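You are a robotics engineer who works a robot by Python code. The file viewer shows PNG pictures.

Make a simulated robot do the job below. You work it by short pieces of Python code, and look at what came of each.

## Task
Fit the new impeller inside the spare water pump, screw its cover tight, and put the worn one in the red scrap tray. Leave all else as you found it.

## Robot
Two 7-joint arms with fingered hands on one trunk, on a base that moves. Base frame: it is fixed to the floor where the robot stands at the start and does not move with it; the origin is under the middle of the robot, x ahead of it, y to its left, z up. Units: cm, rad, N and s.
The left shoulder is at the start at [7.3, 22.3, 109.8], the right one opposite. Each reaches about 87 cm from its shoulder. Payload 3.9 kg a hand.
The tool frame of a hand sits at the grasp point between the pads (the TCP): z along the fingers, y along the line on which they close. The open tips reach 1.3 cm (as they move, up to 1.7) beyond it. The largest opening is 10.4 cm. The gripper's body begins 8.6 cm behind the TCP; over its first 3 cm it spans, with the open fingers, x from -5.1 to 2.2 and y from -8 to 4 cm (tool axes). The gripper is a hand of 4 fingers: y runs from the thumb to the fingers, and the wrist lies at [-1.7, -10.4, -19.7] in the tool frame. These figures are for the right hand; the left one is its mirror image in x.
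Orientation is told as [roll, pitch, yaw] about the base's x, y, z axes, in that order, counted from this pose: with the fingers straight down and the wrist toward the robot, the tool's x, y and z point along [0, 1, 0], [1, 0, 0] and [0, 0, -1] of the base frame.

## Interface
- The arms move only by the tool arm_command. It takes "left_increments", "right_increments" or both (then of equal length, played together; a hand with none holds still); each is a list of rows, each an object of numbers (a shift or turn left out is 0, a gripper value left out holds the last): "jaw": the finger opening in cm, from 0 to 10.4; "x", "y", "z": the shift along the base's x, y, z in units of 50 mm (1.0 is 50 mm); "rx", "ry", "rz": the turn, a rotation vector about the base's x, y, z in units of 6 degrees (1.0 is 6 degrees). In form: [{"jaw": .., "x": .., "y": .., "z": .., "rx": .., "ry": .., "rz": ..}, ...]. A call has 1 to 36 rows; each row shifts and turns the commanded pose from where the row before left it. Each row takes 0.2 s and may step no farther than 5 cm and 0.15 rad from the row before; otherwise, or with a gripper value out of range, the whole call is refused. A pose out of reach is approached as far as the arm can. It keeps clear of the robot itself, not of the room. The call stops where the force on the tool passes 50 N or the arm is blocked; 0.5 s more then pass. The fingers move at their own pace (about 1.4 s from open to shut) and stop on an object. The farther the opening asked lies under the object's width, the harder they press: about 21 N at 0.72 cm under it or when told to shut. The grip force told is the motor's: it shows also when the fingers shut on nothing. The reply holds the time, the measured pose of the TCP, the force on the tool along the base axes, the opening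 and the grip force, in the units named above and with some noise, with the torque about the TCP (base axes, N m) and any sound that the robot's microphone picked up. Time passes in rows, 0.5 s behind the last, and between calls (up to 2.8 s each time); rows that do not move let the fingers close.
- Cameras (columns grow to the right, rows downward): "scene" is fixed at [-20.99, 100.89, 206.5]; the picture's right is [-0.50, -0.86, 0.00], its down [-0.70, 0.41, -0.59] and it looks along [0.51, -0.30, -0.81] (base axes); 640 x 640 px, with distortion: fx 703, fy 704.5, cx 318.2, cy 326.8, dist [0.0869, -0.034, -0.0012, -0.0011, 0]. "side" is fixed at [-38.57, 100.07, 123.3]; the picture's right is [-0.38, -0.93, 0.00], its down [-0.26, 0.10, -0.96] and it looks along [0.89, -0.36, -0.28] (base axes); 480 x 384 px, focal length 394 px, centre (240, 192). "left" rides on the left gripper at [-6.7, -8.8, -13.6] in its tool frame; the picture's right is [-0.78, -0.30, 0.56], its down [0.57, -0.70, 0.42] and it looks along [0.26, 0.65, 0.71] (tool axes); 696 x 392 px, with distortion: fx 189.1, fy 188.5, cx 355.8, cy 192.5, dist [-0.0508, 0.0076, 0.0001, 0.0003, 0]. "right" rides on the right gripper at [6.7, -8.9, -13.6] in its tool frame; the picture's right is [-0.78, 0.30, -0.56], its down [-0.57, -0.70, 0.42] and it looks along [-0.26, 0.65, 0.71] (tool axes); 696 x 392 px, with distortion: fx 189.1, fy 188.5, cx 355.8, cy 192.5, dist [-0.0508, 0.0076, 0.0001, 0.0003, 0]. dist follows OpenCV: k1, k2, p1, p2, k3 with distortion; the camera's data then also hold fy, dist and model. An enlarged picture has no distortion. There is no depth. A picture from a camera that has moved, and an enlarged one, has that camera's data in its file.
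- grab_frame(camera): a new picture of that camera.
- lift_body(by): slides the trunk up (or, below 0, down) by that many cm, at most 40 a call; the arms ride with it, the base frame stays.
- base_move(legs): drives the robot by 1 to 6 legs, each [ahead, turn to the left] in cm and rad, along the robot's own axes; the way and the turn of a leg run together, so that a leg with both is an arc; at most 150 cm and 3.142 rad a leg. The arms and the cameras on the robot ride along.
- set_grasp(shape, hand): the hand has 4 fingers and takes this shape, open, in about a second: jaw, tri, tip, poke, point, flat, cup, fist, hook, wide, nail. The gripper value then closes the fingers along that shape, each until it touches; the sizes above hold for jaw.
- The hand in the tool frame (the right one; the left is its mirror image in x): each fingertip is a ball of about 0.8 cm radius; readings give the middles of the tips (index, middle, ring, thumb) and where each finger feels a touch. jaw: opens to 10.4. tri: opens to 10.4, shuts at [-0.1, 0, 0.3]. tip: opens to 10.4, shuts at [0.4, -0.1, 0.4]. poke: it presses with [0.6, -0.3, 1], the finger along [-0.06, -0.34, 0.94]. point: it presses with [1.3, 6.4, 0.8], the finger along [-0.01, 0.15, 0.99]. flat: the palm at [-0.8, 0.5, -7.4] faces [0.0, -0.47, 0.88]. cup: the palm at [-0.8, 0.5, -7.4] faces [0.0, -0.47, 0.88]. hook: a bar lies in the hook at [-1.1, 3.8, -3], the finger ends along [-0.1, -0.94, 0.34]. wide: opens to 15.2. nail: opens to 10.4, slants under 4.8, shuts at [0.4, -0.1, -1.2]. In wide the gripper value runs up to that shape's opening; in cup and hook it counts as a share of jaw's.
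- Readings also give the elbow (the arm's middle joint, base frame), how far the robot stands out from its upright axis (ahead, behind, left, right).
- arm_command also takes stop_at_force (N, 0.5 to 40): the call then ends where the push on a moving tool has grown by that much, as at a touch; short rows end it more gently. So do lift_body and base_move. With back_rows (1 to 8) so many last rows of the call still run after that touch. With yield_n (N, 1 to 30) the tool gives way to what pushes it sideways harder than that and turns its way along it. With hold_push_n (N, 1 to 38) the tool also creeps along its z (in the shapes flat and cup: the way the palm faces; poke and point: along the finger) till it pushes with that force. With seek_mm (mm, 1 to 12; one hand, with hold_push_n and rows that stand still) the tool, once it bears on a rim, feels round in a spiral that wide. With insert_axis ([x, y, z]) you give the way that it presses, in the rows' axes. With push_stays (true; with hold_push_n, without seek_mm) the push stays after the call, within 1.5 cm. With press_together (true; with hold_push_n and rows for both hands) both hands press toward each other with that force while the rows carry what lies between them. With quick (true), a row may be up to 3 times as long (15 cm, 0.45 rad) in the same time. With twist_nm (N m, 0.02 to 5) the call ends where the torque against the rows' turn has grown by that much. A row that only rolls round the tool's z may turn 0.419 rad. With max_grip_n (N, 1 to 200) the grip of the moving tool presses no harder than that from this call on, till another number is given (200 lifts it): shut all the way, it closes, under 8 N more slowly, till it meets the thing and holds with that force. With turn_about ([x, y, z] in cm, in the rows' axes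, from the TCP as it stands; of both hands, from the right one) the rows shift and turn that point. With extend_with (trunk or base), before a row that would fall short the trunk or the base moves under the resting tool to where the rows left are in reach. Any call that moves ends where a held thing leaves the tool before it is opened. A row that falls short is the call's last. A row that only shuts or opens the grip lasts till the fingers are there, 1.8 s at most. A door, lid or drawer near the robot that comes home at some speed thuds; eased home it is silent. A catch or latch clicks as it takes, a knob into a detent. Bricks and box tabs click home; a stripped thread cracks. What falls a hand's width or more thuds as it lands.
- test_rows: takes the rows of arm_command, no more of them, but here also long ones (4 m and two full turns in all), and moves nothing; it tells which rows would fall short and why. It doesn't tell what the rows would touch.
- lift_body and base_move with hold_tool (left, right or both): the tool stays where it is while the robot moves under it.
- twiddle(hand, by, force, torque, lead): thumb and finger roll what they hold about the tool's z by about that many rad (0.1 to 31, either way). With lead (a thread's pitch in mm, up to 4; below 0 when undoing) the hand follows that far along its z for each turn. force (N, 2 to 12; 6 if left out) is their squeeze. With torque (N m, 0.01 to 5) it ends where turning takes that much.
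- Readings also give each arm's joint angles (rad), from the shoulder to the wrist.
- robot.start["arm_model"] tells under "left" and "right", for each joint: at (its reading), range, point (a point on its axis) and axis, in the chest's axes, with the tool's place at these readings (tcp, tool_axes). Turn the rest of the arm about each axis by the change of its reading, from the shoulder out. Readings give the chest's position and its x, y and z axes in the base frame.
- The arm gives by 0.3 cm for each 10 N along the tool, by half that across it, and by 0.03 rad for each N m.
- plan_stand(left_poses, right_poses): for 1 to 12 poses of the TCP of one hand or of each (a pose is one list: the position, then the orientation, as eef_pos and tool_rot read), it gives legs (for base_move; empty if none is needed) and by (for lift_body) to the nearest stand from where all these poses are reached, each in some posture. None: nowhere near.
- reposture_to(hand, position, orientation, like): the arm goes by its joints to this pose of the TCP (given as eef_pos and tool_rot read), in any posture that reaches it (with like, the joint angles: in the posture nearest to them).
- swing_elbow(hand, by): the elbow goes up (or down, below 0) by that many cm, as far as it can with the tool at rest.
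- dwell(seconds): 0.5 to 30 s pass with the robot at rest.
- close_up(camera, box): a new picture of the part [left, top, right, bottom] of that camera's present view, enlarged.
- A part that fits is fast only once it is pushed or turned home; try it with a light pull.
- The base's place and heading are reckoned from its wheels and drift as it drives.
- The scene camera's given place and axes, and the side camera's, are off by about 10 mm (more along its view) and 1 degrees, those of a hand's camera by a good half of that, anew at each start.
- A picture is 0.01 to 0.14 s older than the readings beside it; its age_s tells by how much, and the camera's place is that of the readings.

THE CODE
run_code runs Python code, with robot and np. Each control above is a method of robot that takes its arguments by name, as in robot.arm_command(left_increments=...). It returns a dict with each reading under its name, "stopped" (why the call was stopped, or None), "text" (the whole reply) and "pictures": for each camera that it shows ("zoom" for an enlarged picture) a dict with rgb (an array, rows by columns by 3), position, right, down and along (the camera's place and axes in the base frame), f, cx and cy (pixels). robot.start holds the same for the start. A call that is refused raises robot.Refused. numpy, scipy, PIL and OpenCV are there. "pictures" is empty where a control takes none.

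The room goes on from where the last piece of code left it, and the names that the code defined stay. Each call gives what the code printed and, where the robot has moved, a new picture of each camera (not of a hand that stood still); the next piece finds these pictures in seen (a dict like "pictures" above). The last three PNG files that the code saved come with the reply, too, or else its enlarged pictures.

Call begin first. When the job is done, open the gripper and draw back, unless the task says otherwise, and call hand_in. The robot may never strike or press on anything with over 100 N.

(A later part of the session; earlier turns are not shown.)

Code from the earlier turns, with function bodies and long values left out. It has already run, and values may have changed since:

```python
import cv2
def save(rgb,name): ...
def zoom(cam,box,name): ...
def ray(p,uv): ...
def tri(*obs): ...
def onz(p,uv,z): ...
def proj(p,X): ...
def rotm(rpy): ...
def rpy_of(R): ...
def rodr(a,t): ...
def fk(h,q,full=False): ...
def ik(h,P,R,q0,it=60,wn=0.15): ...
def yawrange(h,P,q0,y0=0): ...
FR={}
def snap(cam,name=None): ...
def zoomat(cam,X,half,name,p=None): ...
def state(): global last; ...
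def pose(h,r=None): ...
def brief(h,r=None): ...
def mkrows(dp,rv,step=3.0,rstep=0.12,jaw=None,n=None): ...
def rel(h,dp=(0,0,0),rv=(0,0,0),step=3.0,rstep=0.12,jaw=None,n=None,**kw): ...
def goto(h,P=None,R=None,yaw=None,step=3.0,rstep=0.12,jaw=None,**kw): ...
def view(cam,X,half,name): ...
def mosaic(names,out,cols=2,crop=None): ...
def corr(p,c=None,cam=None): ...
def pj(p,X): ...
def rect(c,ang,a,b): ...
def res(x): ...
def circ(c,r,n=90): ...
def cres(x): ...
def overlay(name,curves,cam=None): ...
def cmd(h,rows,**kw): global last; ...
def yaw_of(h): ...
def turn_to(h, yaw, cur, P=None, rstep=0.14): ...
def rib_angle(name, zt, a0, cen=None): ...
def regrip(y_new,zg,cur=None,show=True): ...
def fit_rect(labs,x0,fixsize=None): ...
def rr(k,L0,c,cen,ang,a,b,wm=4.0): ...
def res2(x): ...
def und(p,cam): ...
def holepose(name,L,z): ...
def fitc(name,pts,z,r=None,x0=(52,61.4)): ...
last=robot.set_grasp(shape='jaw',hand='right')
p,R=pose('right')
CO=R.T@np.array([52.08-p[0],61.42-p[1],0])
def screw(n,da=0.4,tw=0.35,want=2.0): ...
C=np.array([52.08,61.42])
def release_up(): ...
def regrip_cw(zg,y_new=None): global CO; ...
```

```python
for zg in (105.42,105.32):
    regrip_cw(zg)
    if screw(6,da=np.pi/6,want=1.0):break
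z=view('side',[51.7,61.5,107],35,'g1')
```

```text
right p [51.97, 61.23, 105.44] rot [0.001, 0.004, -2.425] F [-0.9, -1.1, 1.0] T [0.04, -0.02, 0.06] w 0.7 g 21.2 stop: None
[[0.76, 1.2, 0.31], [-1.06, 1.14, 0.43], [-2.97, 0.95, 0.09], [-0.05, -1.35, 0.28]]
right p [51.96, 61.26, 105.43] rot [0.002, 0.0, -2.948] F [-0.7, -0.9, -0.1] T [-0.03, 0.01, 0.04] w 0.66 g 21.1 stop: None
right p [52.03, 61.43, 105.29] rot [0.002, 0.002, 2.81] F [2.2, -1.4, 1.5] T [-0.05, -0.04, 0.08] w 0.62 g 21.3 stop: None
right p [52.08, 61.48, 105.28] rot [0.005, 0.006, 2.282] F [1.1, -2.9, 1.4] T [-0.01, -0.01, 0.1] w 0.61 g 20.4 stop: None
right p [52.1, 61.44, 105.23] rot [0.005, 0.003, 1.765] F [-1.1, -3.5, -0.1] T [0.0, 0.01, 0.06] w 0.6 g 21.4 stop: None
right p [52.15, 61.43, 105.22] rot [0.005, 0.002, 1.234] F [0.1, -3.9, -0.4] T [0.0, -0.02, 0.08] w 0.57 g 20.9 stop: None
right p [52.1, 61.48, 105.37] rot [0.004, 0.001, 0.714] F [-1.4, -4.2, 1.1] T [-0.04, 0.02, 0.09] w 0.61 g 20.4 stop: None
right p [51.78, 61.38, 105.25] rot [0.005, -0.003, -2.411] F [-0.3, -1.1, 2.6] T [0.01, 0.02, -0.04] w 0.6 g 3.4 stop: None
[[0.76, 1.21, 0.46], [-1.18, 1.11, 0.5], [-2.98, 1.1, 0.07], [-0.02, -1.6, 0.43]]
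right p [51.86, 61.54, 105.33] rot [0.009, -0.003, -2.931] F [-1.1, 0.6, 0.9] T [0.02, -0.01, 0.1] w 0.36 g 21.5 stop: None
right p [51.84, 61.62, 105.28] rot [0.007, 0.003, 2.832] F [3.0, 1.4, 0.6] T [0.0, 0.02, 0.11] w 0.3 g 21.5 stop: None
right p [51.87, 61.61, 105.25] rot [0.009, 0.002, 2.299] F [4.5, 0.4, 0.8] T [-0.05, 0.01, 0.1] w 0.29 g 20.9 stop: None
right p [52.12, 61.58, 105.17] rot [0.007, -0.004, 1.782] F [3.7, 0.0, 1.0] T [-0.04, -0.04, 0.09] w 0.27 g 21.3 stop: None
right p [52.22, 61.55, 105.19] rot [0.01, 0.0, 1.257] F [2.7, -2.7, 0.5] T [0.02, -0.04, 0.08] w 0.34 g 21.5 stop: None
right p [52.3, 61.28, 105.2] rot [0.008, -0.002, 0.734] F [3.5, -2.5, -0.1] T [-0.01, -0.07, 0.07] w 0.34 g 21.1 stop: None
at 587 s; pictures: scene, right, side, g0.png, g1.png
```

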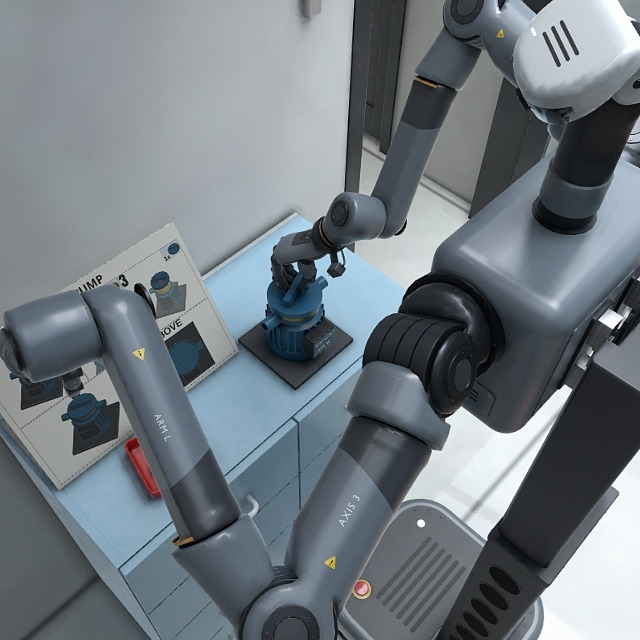

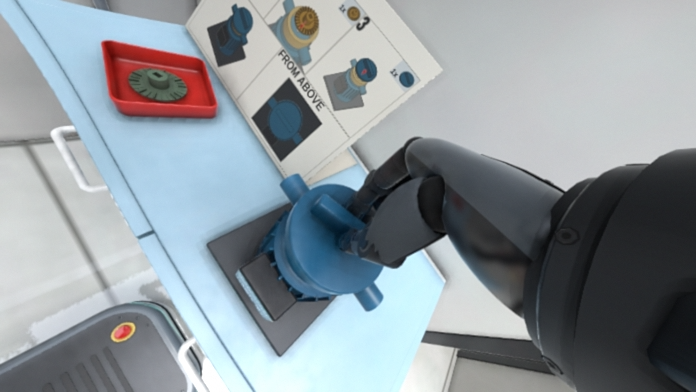

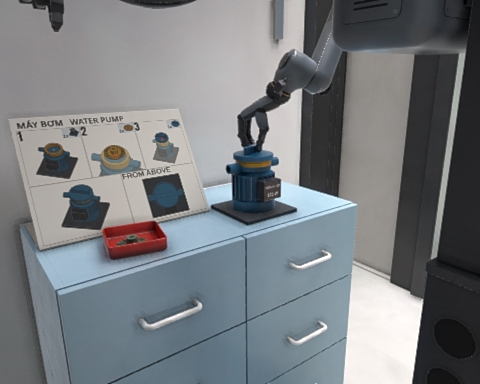

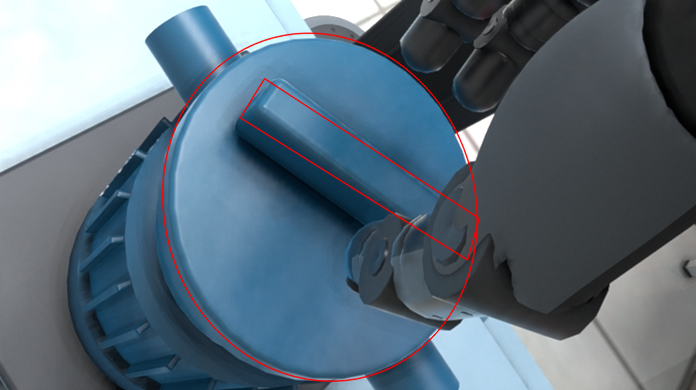

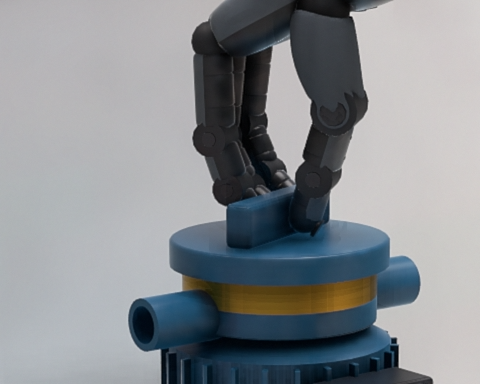

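```python
regrip_cw(105.25,y_new=3.83)
screw(9,da=np.pi/9,want=1.0,tw=0.3)
print(last['right_fingertips'])
z=view('side',[51.7,61.5,107],35,'g1')
z=zoom('scene',[230,250,390,400],'r1.png')
```

```text
right p [51.97, 61.19, 105.3] rot [0.004, -0.001, -2.449] F [-1.2, -1.9, 0.2] T [-0.04, 0.0, 0.06] w 0.73 g 20.7 stop: None
[[0.77, 1.23, 0.43], [-1.11, 1.2, 0.37], [-3.06, 1.13, 0.2], [0.01, -1.29, 0.27]]
right p [51.95, 61.2, 105.29] rot [0.004, 0.0, -2.796] F [-1.1, -1.3, -0.3] T [-0.03, 0.04, 0.08] w 0.72 g 21.4 stop: None
right p [52.04, 61.31, 105.28] rot [0.002, 0.0, 3.13] F [-1.2, -2.5, -0.5] T [-0.04, 0.0, 0.07] w 0.72 g 20.3 stop: None
right p [52.04, 61.34, 105.26] rot [0.003, 0.004, 2.782] F [-1.2, -3.6, 1.9] T [-0.02, 0.08, 0.06] w 0.72 g 20.4 stop: None
right p [52.05, 61.34, 105.25] rot [0.0, 0.005, 2.432] F [-0.2, -2.3, 1.7] T [-0.01, 0.04, 0.07] w 0.76 g 21.4 stop: None
right p [52.06, 61.35, 105.25] rot [0.002, -0.002, 2.081] F [-2.4, -2.7, 0.3] T [0.02, 0.09, 0.08] w 0.76 g 21.2 stop: None
right p [52.06, 61.36, 105.24] rot [0.001, 0.001, 1.736] F [-3.7, -1.8, 0.2] T [-0.02, 0.07, 0.08] w 0.76 g 20.8 stop: None
right p [52.04, 61.41, 105.2] rot [-0.002, 0.0, 1.386] F [-4.5, -1.6, 0.3] T [-0.02, 0.05, 0.05] w 0.76 g 20.8 stop: None
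right p [52.19, 61.45, 105.22] rot [-0.007, 0.002, 1.036] F [-1.9, 0.3, 0.1] T [-0.03, 0.02, 0.21] w 0.61 g 21.0 stop: None
right p [52.22, 61.8, 105.19] rot [-0.01, 0.004, 0.698] F [-1.8, 3.2, 0.7] T [-0.05, -0.01, 0.47] w 0.66 g 20.8 stop: None
[[0.67, 0.92, 0.27], [-1.11, 1.2, 0.37], [-3.11, 1.56, 0.06], [-0.17, -1.46, 0.32]]
{'position': array([-20.99, 100.89, 206.5 ]), 'right': array([-0.504, -0.864,  0.   ]), 'down': array([-0.695,  0.406, -0.593]), 'along': array([ 0.512, -0.299, -0.805]), 'f': 2814.8, 'cx': 352.5, 'cy': 326.9, 'age_s': 0.078} (640, 640, 3)
at 613 s; pictures: scene, right, side, g0.png, g1.png, r1.png
```

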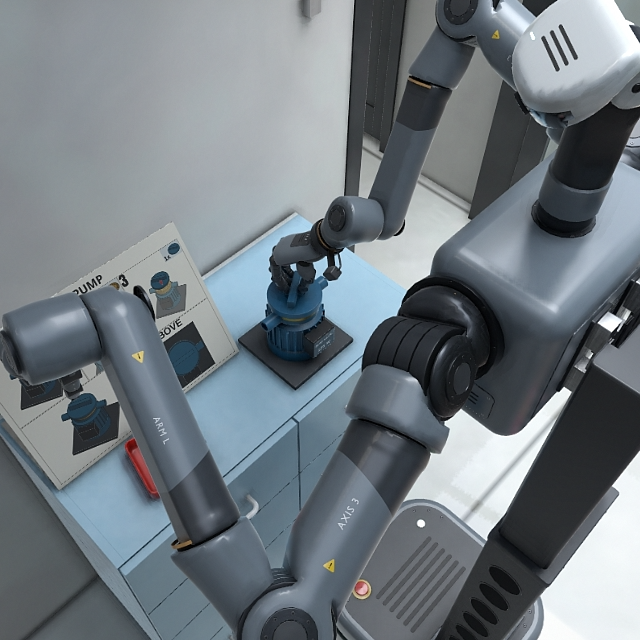

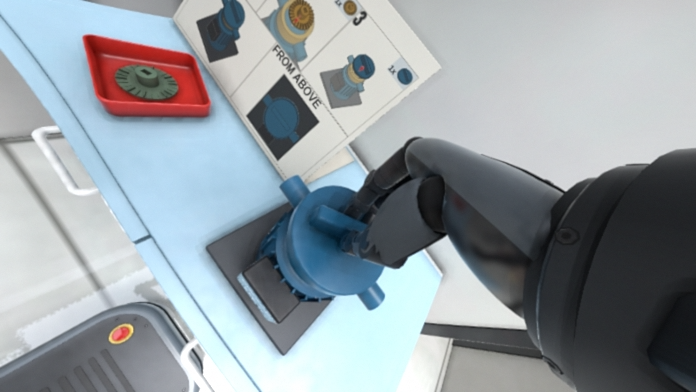

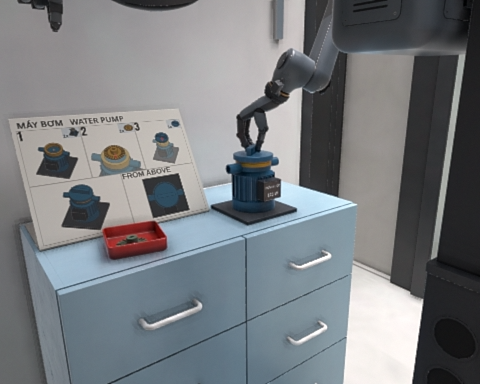

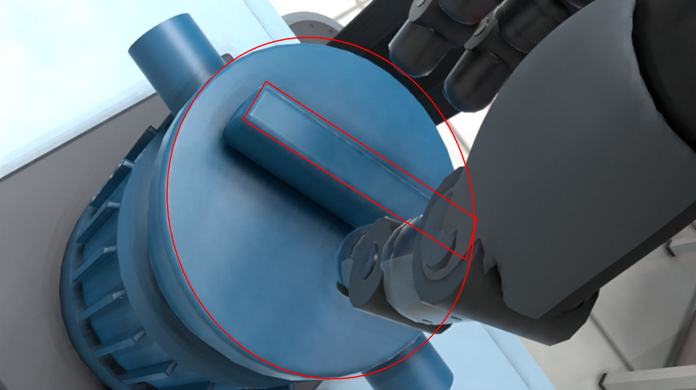

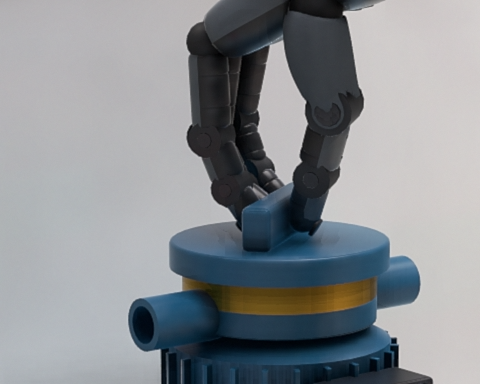

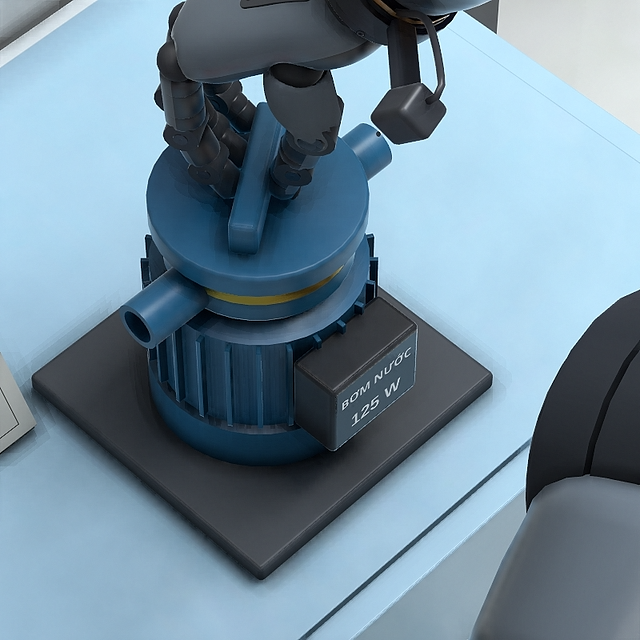

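```python
def sz():
    r=robot.close_up(camera='scene',box=[262,280,312,330]);return np.array(r['pictures']['zoom']['rgb'])
def gray(im): return cv2.GaussianBlur(im.astype(np.float32).mean(2),(0,0),1.5)
def shift(a,b,box):
    x0,y0,x1,y1=box;t=gray(a)[y0:y1,x0:x1];m=cv2.matchTemplate(gray(b),t,cv2.TM_CCOEFF_NORMED);_,v,_,l=cv2.minMaxLoc(m);return l[0]-x0,l[1]-y0,round(v,2)
I0=sz();ims=[I0]
for i in range(3):
    p,R=pose('right');o=R@CO;o[2]=0;F=np.array(last['right_ft_force'])
    rel('right',[0.01*F[0],0.01*F[1],0],rv=[0,0,-0.08],rstep=0.016,twist_nm=0.25,turn_about=[float(v) for v in o]);state();brief('right')
    I=sz();ims.append(I);print('rib',shift(I0,I,(305,300,440,405)),'pipe',shift(I0,I,(5,520,150,635)),last['right_fingertips'])
    if last['right_wrist_torque'][2]>0.8:break
save(np.hstack([cv2.resize(i,(400,400)) for i in ims]),'m.png')
```

```text
right p [52.15, 61.55, 105.25] rot [-0.005, 0.001, 0.621] F [-0.2, 1.8, 1.0] T [0.04, 0.06, 0.5] w 0.64 g 21.1 stop: None
rib (-11, -1, 0.99) pipe (0, 0, 1.0) [[0.79, 0.93, 0.31], [-1.1, 1.31, 0.42], [-3.13, 1.59, 0.0], [-0.12, -1.42, 0.27]]
right p [52.18, 61.59, 105.19] rot [-0.003, 0.003, 0.549] F [1.0, 0.0, 0.3] T [-0.06, 0.02, 0.62] w 0.78 g 20.9 stop: None
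rib (-21, -3, 0.97) pipe (0, 0, 1.0) [[0.8, 0.96, 0.19], [-1.1, 1.31, 0.42], [-3.11, 1.79, 0.02], [0.04, -1.49, 0.27]]
right p [52.19, 61.58, 105.21] rot [-0.001, 0.002, 0.463] F [0.7, -0.4, 0.4] T [-0.06, -0.02, 0.62] w 0.68 g 21.0 stop: None
rib (-36, -7, 0.94) pipe (-1, -1, 1.0) [[0.75, 0.94, 0.29], [-1.1, 1.31, 0.42], [-3.05, 1.95, 0.0], [0.04, -1.49, 0.27]]
at 618 s; pictures: scene, right, side, m.png
```

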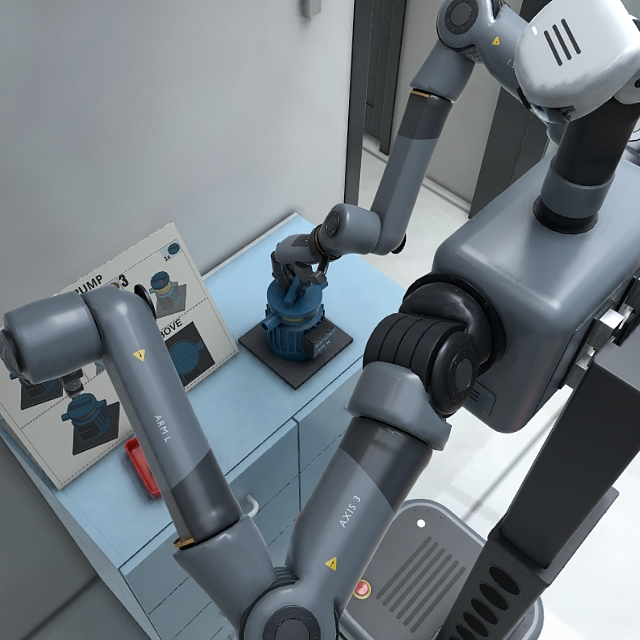

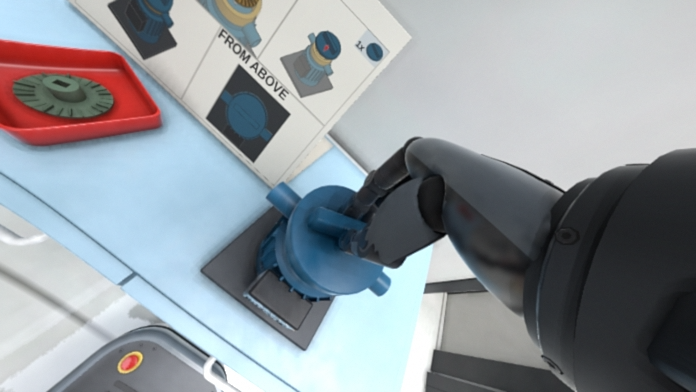

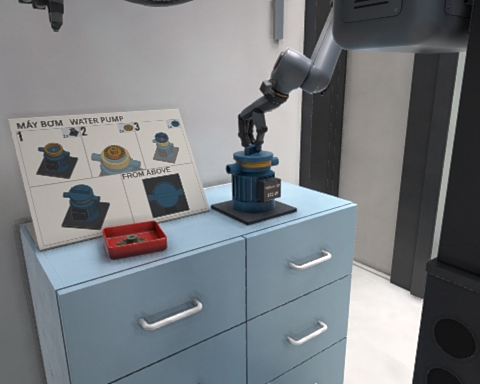

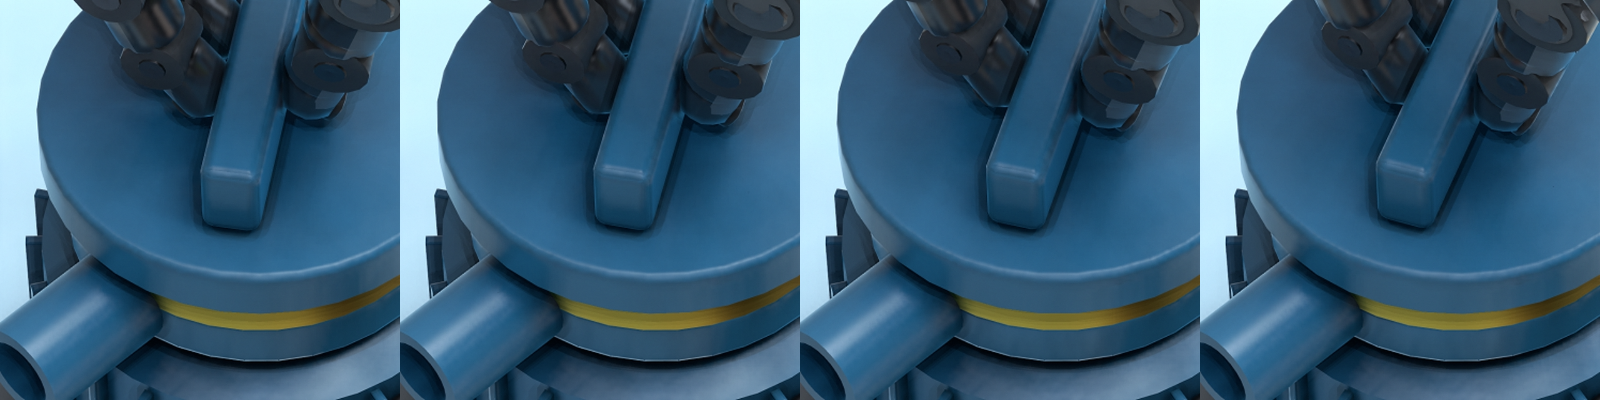

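```python
def mean_torque(n=3):
    return np.mean([state()['right_wrist_torque'][2] for _ in range(n)])
Ip=sz();x=-36
for i in range(4):
    p,R=pose('right');o=R@CO;o[2]=0;F=np.array(last['right_ft_force'])
    rel('right',[0.01*F[0],0.01*F[1],0],rv=[0,0,-0.07],rstep=0.014,twist_nm=0.25,turn_about=[float(v) for v in o]);t=mean_torque(2);brief('right')
    I=sz();d=shift(Ip,I,(305+x,290,440+x,400));x+=d[0];Ip=I
    print('T',round(t,3),'rib',d,x,'pipe',shift(I0,I,(5,520,150,635)),last['right_fingertips'])
    if t>0.88:break
save(I,'m.png')
```

```text
right p [52.18, 61.56, 105.19] rot [0.001, 0.004, 0.4] F [1.4, 0.3, 2.1] T [-0.03, -0.02, 0.69] w 0.69 g 20.8 stop: None
T 0.72 rib (-10, -2, 0.98) -46 pipe (-1, -1, 1.0) [[0.75, 0.94, 0.29], [-1.07, 1.42, 0.38], [-3.05, 1.95, 0.0], [0.04, -1.49, 0.27]]
right p [52.18, 61.57, 105.19] rot [-0.005, 0.003, 0.336] F [-0.1, 0.1, 0.7] T [0.01, 0.08, 0.86] w 0.79 g 21.2 stop: None
T 0.855 rib (0, 1, 0.99) -46 pipe (-1, -1, 1.0) [[0.75, 0.99, 0.33], [-1.1, 1.44, 0.49], [-3.15, 2.23, -0.01], [0.04, -1.49, 0.27]]
  >> ['stopped in row 5 (right hand): the torque grew by the amount asked; the commanded pose is now the measured one']
right p [52.17, 61.57, 105.2] rot [-0.003, 0.002, 0.297] F [1.8, 0.8, 0.9] T [0.03, 0.02, 0.86] w 0.79 g 20.5 stop: None
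T 0.88 rib (0, 0, 0.99) -46 pipe (-1, -1, 0.99) [[0.75, 0.9, 0.24], [-1.11, 1.5, 0.51], [-3.24, 2.25, 0.03], [0.04, -1.49, 0.27]]
  >> ['stopped in row 5 (right hand): the torque grew by the amount asked; the commanded pose is now the measured one']
right p [52.18, 61.59, 105.2] rot [-0.005, 0.006, 0.277] F [1.7, 0.9, 0.3] T [-0.04, 0.0, 0.88] w 0.83 g 21.0 stop: None
T 0.87 rib (0, 0, 1.0) -46 pipe (-1, -1, 0.99) [[0.65, 0.82, 0.22], [-1.11, 1.5, 0.51], [-3.21, 2.44, -0.01], [-0.04, -1.56, 0.34]]
at 629 s; pictures: scene, right, side, m.png
```

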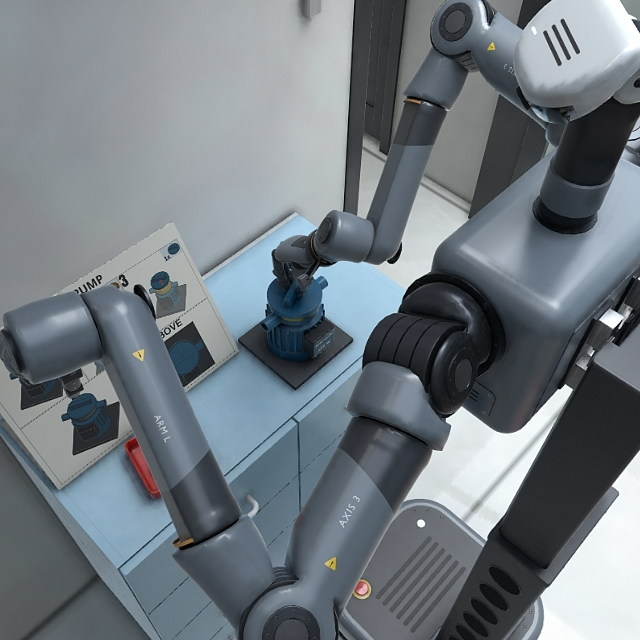

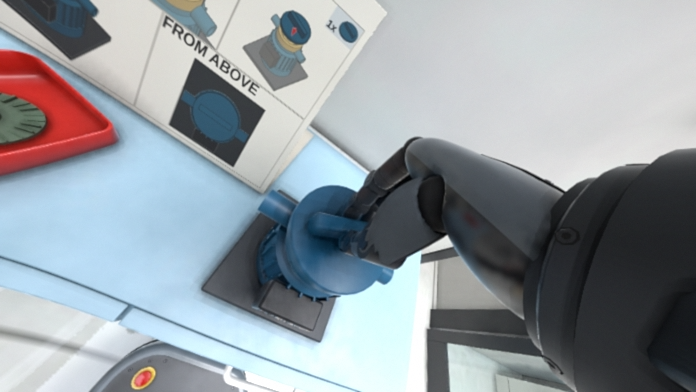

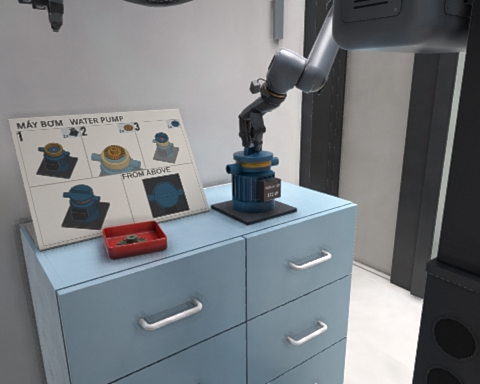

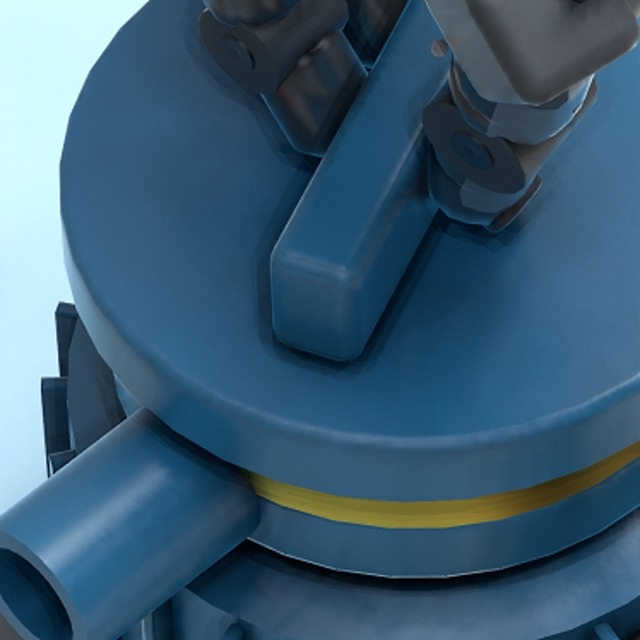

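```python
rel('right',rv=[0,0,0.15],rstep=0.03);brief('right')
rel('right',jaw=6.0,n=1);state();brief('right');print(last.get('right_touch'))
for i in range(3):
    z=pose('right')[0][2]
    if z>111:break
    rel('right',[0,0,112-z],step=1.0)
I=sz();print('rib',shift(Ip,I,(305+x,330,440+x-20,400)),'pipe',shift(I0,I,(5,520,150,635)))
goto('right',[52,36,122],yaw=1.0,jaw=10.4);brief('right')
last=robot.set_grasp(shape='jaw',hand='left')
goto('left',[26,106,138],yaw=0.28);state();brief('left')
z=view('side',[51.7,61.5,107],35,'g1')
z=zoom('scene',[230,250,390,400],'r1.png')
z=view('left',[39.2,94.8,90],50,'g0')
```

```text
right p [52.25, 61.31, 105.23] rot [-0.004, 0.01, 0.415] F [1.2, -4.0, -0.4] T [0.03, 0.0, 0.49] w 0.86 g 20.3 stop: None
right p [52.22, 61.53, 105.27] rot [-0.003, 0.01, 0.401] F [-0.3, 0.6, 0.2] T [0.01, -0.01, 0.0] w 6.0 g 0.0 stop: None
None
rib (-6, -2, 0.92) pipe (-1, -1, 1.0)
  >> ["right hand out of reach, approached as far as the arm can: row 9 (row 9: the arm would meet the robot's body; short by 2.7 cm and 0.052 rad)"]
right p [52.05, 41.21, 119.93] rot [0.001, 0.001, 0.87] F [0.7, -0.8, 0.2] T [0.01, 0.01, 0.0] w 10.38 g 0.1 stop: None
left p [26.01, 105.9, 138.05] rot [0.001, 0.001, 0.283] F [1.0, 0.7, 0.4] T [0.02, 0.01, 0.02] w 10.31 g 0.0 stop: None
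{'position': array([-20.99, 100.89, 206.5 ]), 'right': array([-0.504, -0.864,  0.   ]), 'down': array([-0.695,  0.406, -0.593]), 'along': array([ 0.512, -0.299, -0.805]), 'f': 2814.8, 'cx': 352.5, 'cy': 326.9, 'age_s': 0.042} (640, 640, 3)
at 642 s; pictures: scene, right, left, side, g1.png, r1.png, g0.png
```

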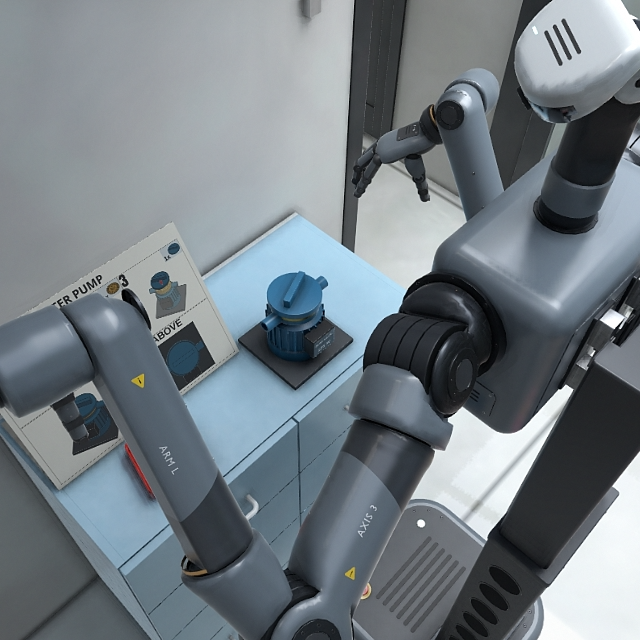

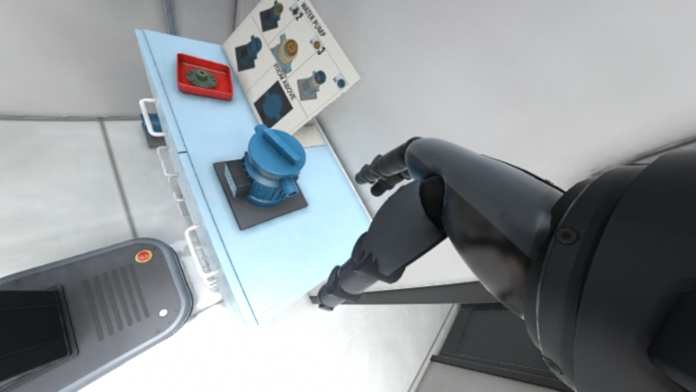

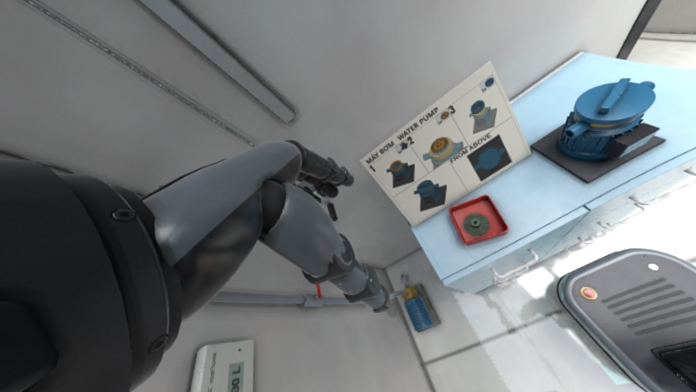

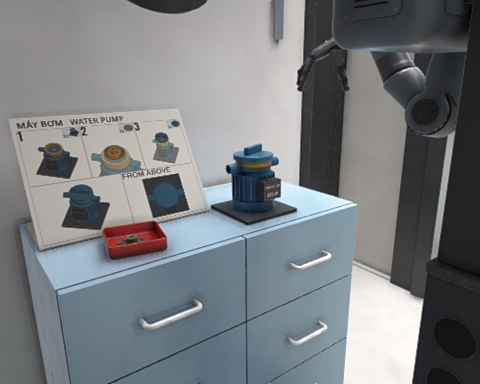

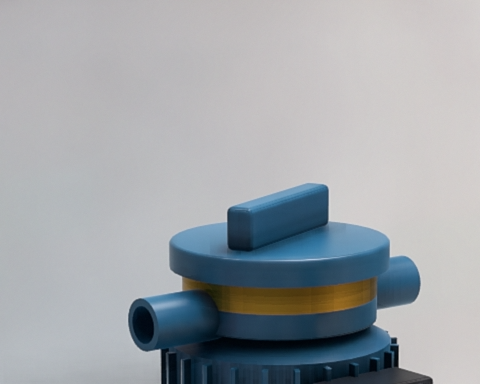

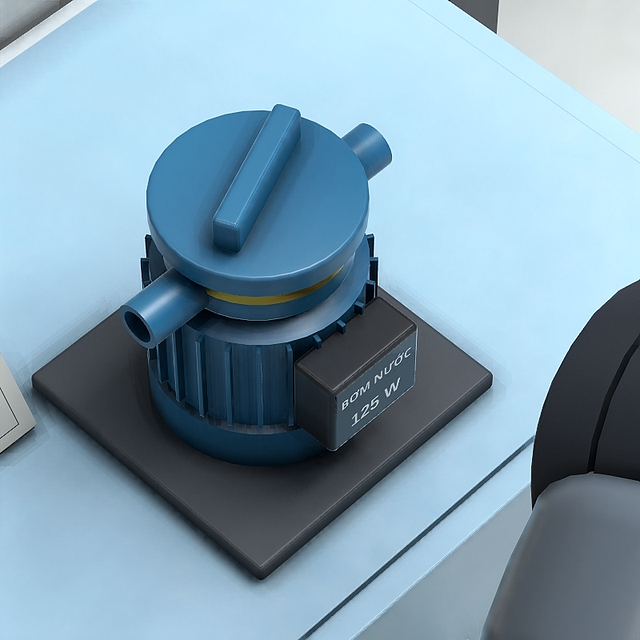

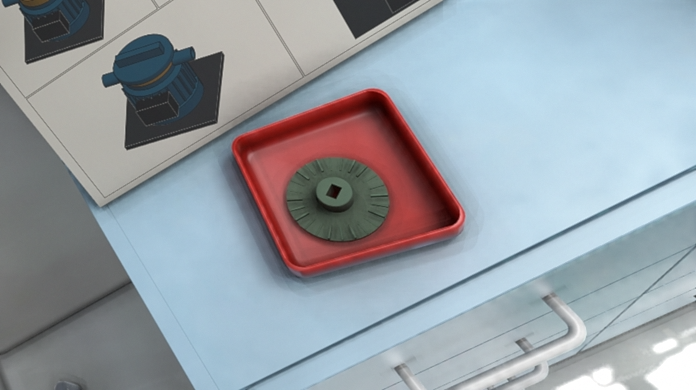

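```python
goto('right',[60,38,122],yaw=1.2);brief('right');print(last['right_elbow'])
I=sz()
a=Ip[200:400,230:450];b=I[200:400,230:450]
save(cv2.resize(np.hstack([a,b]),None,fx=2.5,fy=2.5,interpolation=cv2.INTER_CUBIC),'m.png')
print(shift(Ip,I,(255,250,300,350)))
z=zoom('scene',[0,200,440,640],'r1.png')
```

```text
right p [59.86, 37.8, 121.98] rot [0.001, -0.006, 1.201] F [0.2, 0.5, -0.3] T [-0.02, 0.0, -0.01] w 10.38 g 0.1 stop: None
[32.89, 24.53, 117.46]
(13, 8, 0.81)
{'position': array([-20.99, 100.89, 206.5 ]), 'right': array([-0.504, -0.864,  0.   ]), 'down': array([-0.695,  0.406, -0.593]), 'along': array([ 0.512, -0.299, -0.805]), 'f': 1036.8, 'cx': 460.8, 'cy': 185.7, 'age_s': 0.05} (640, 640, 3)
at 644 s; pictures: scene, right, side, m.png, r1.png
```

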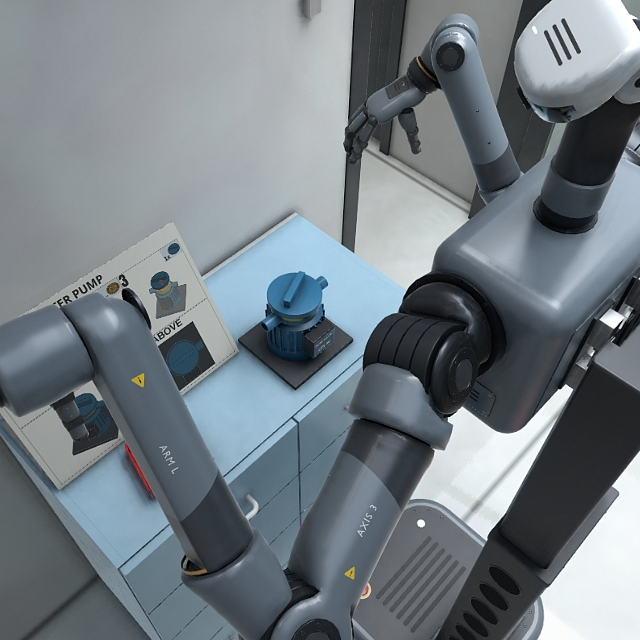

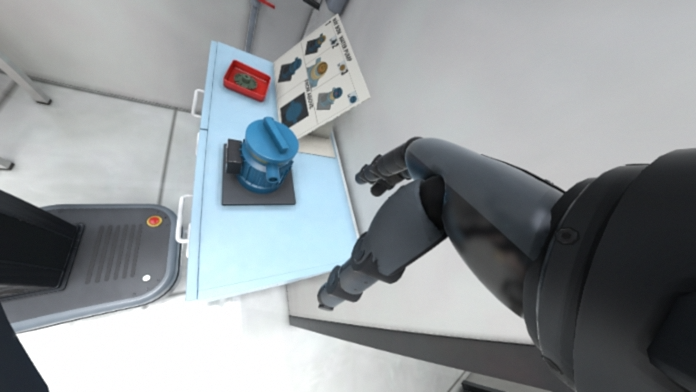

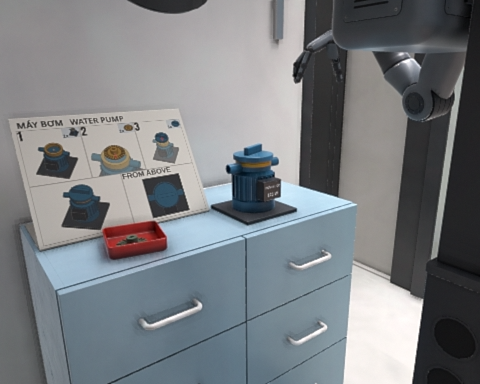

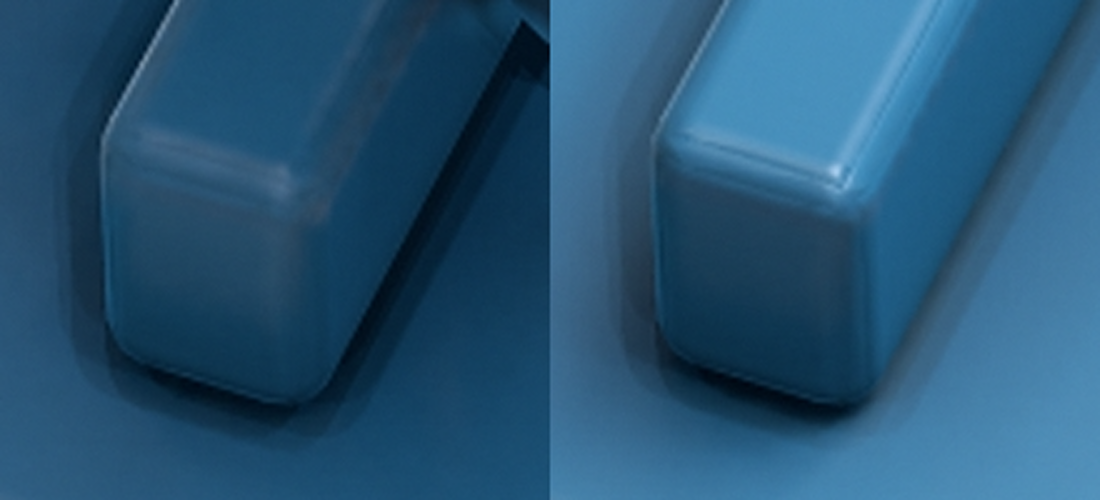

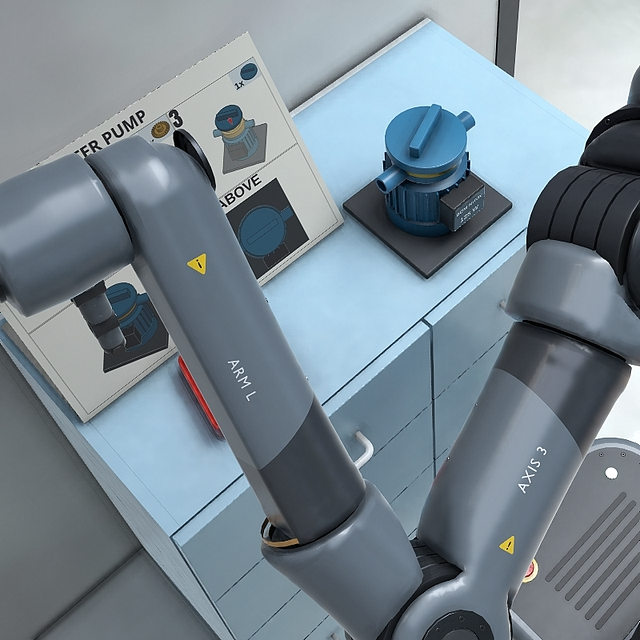

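Request:
hand_in()

```text
Handed in.
```

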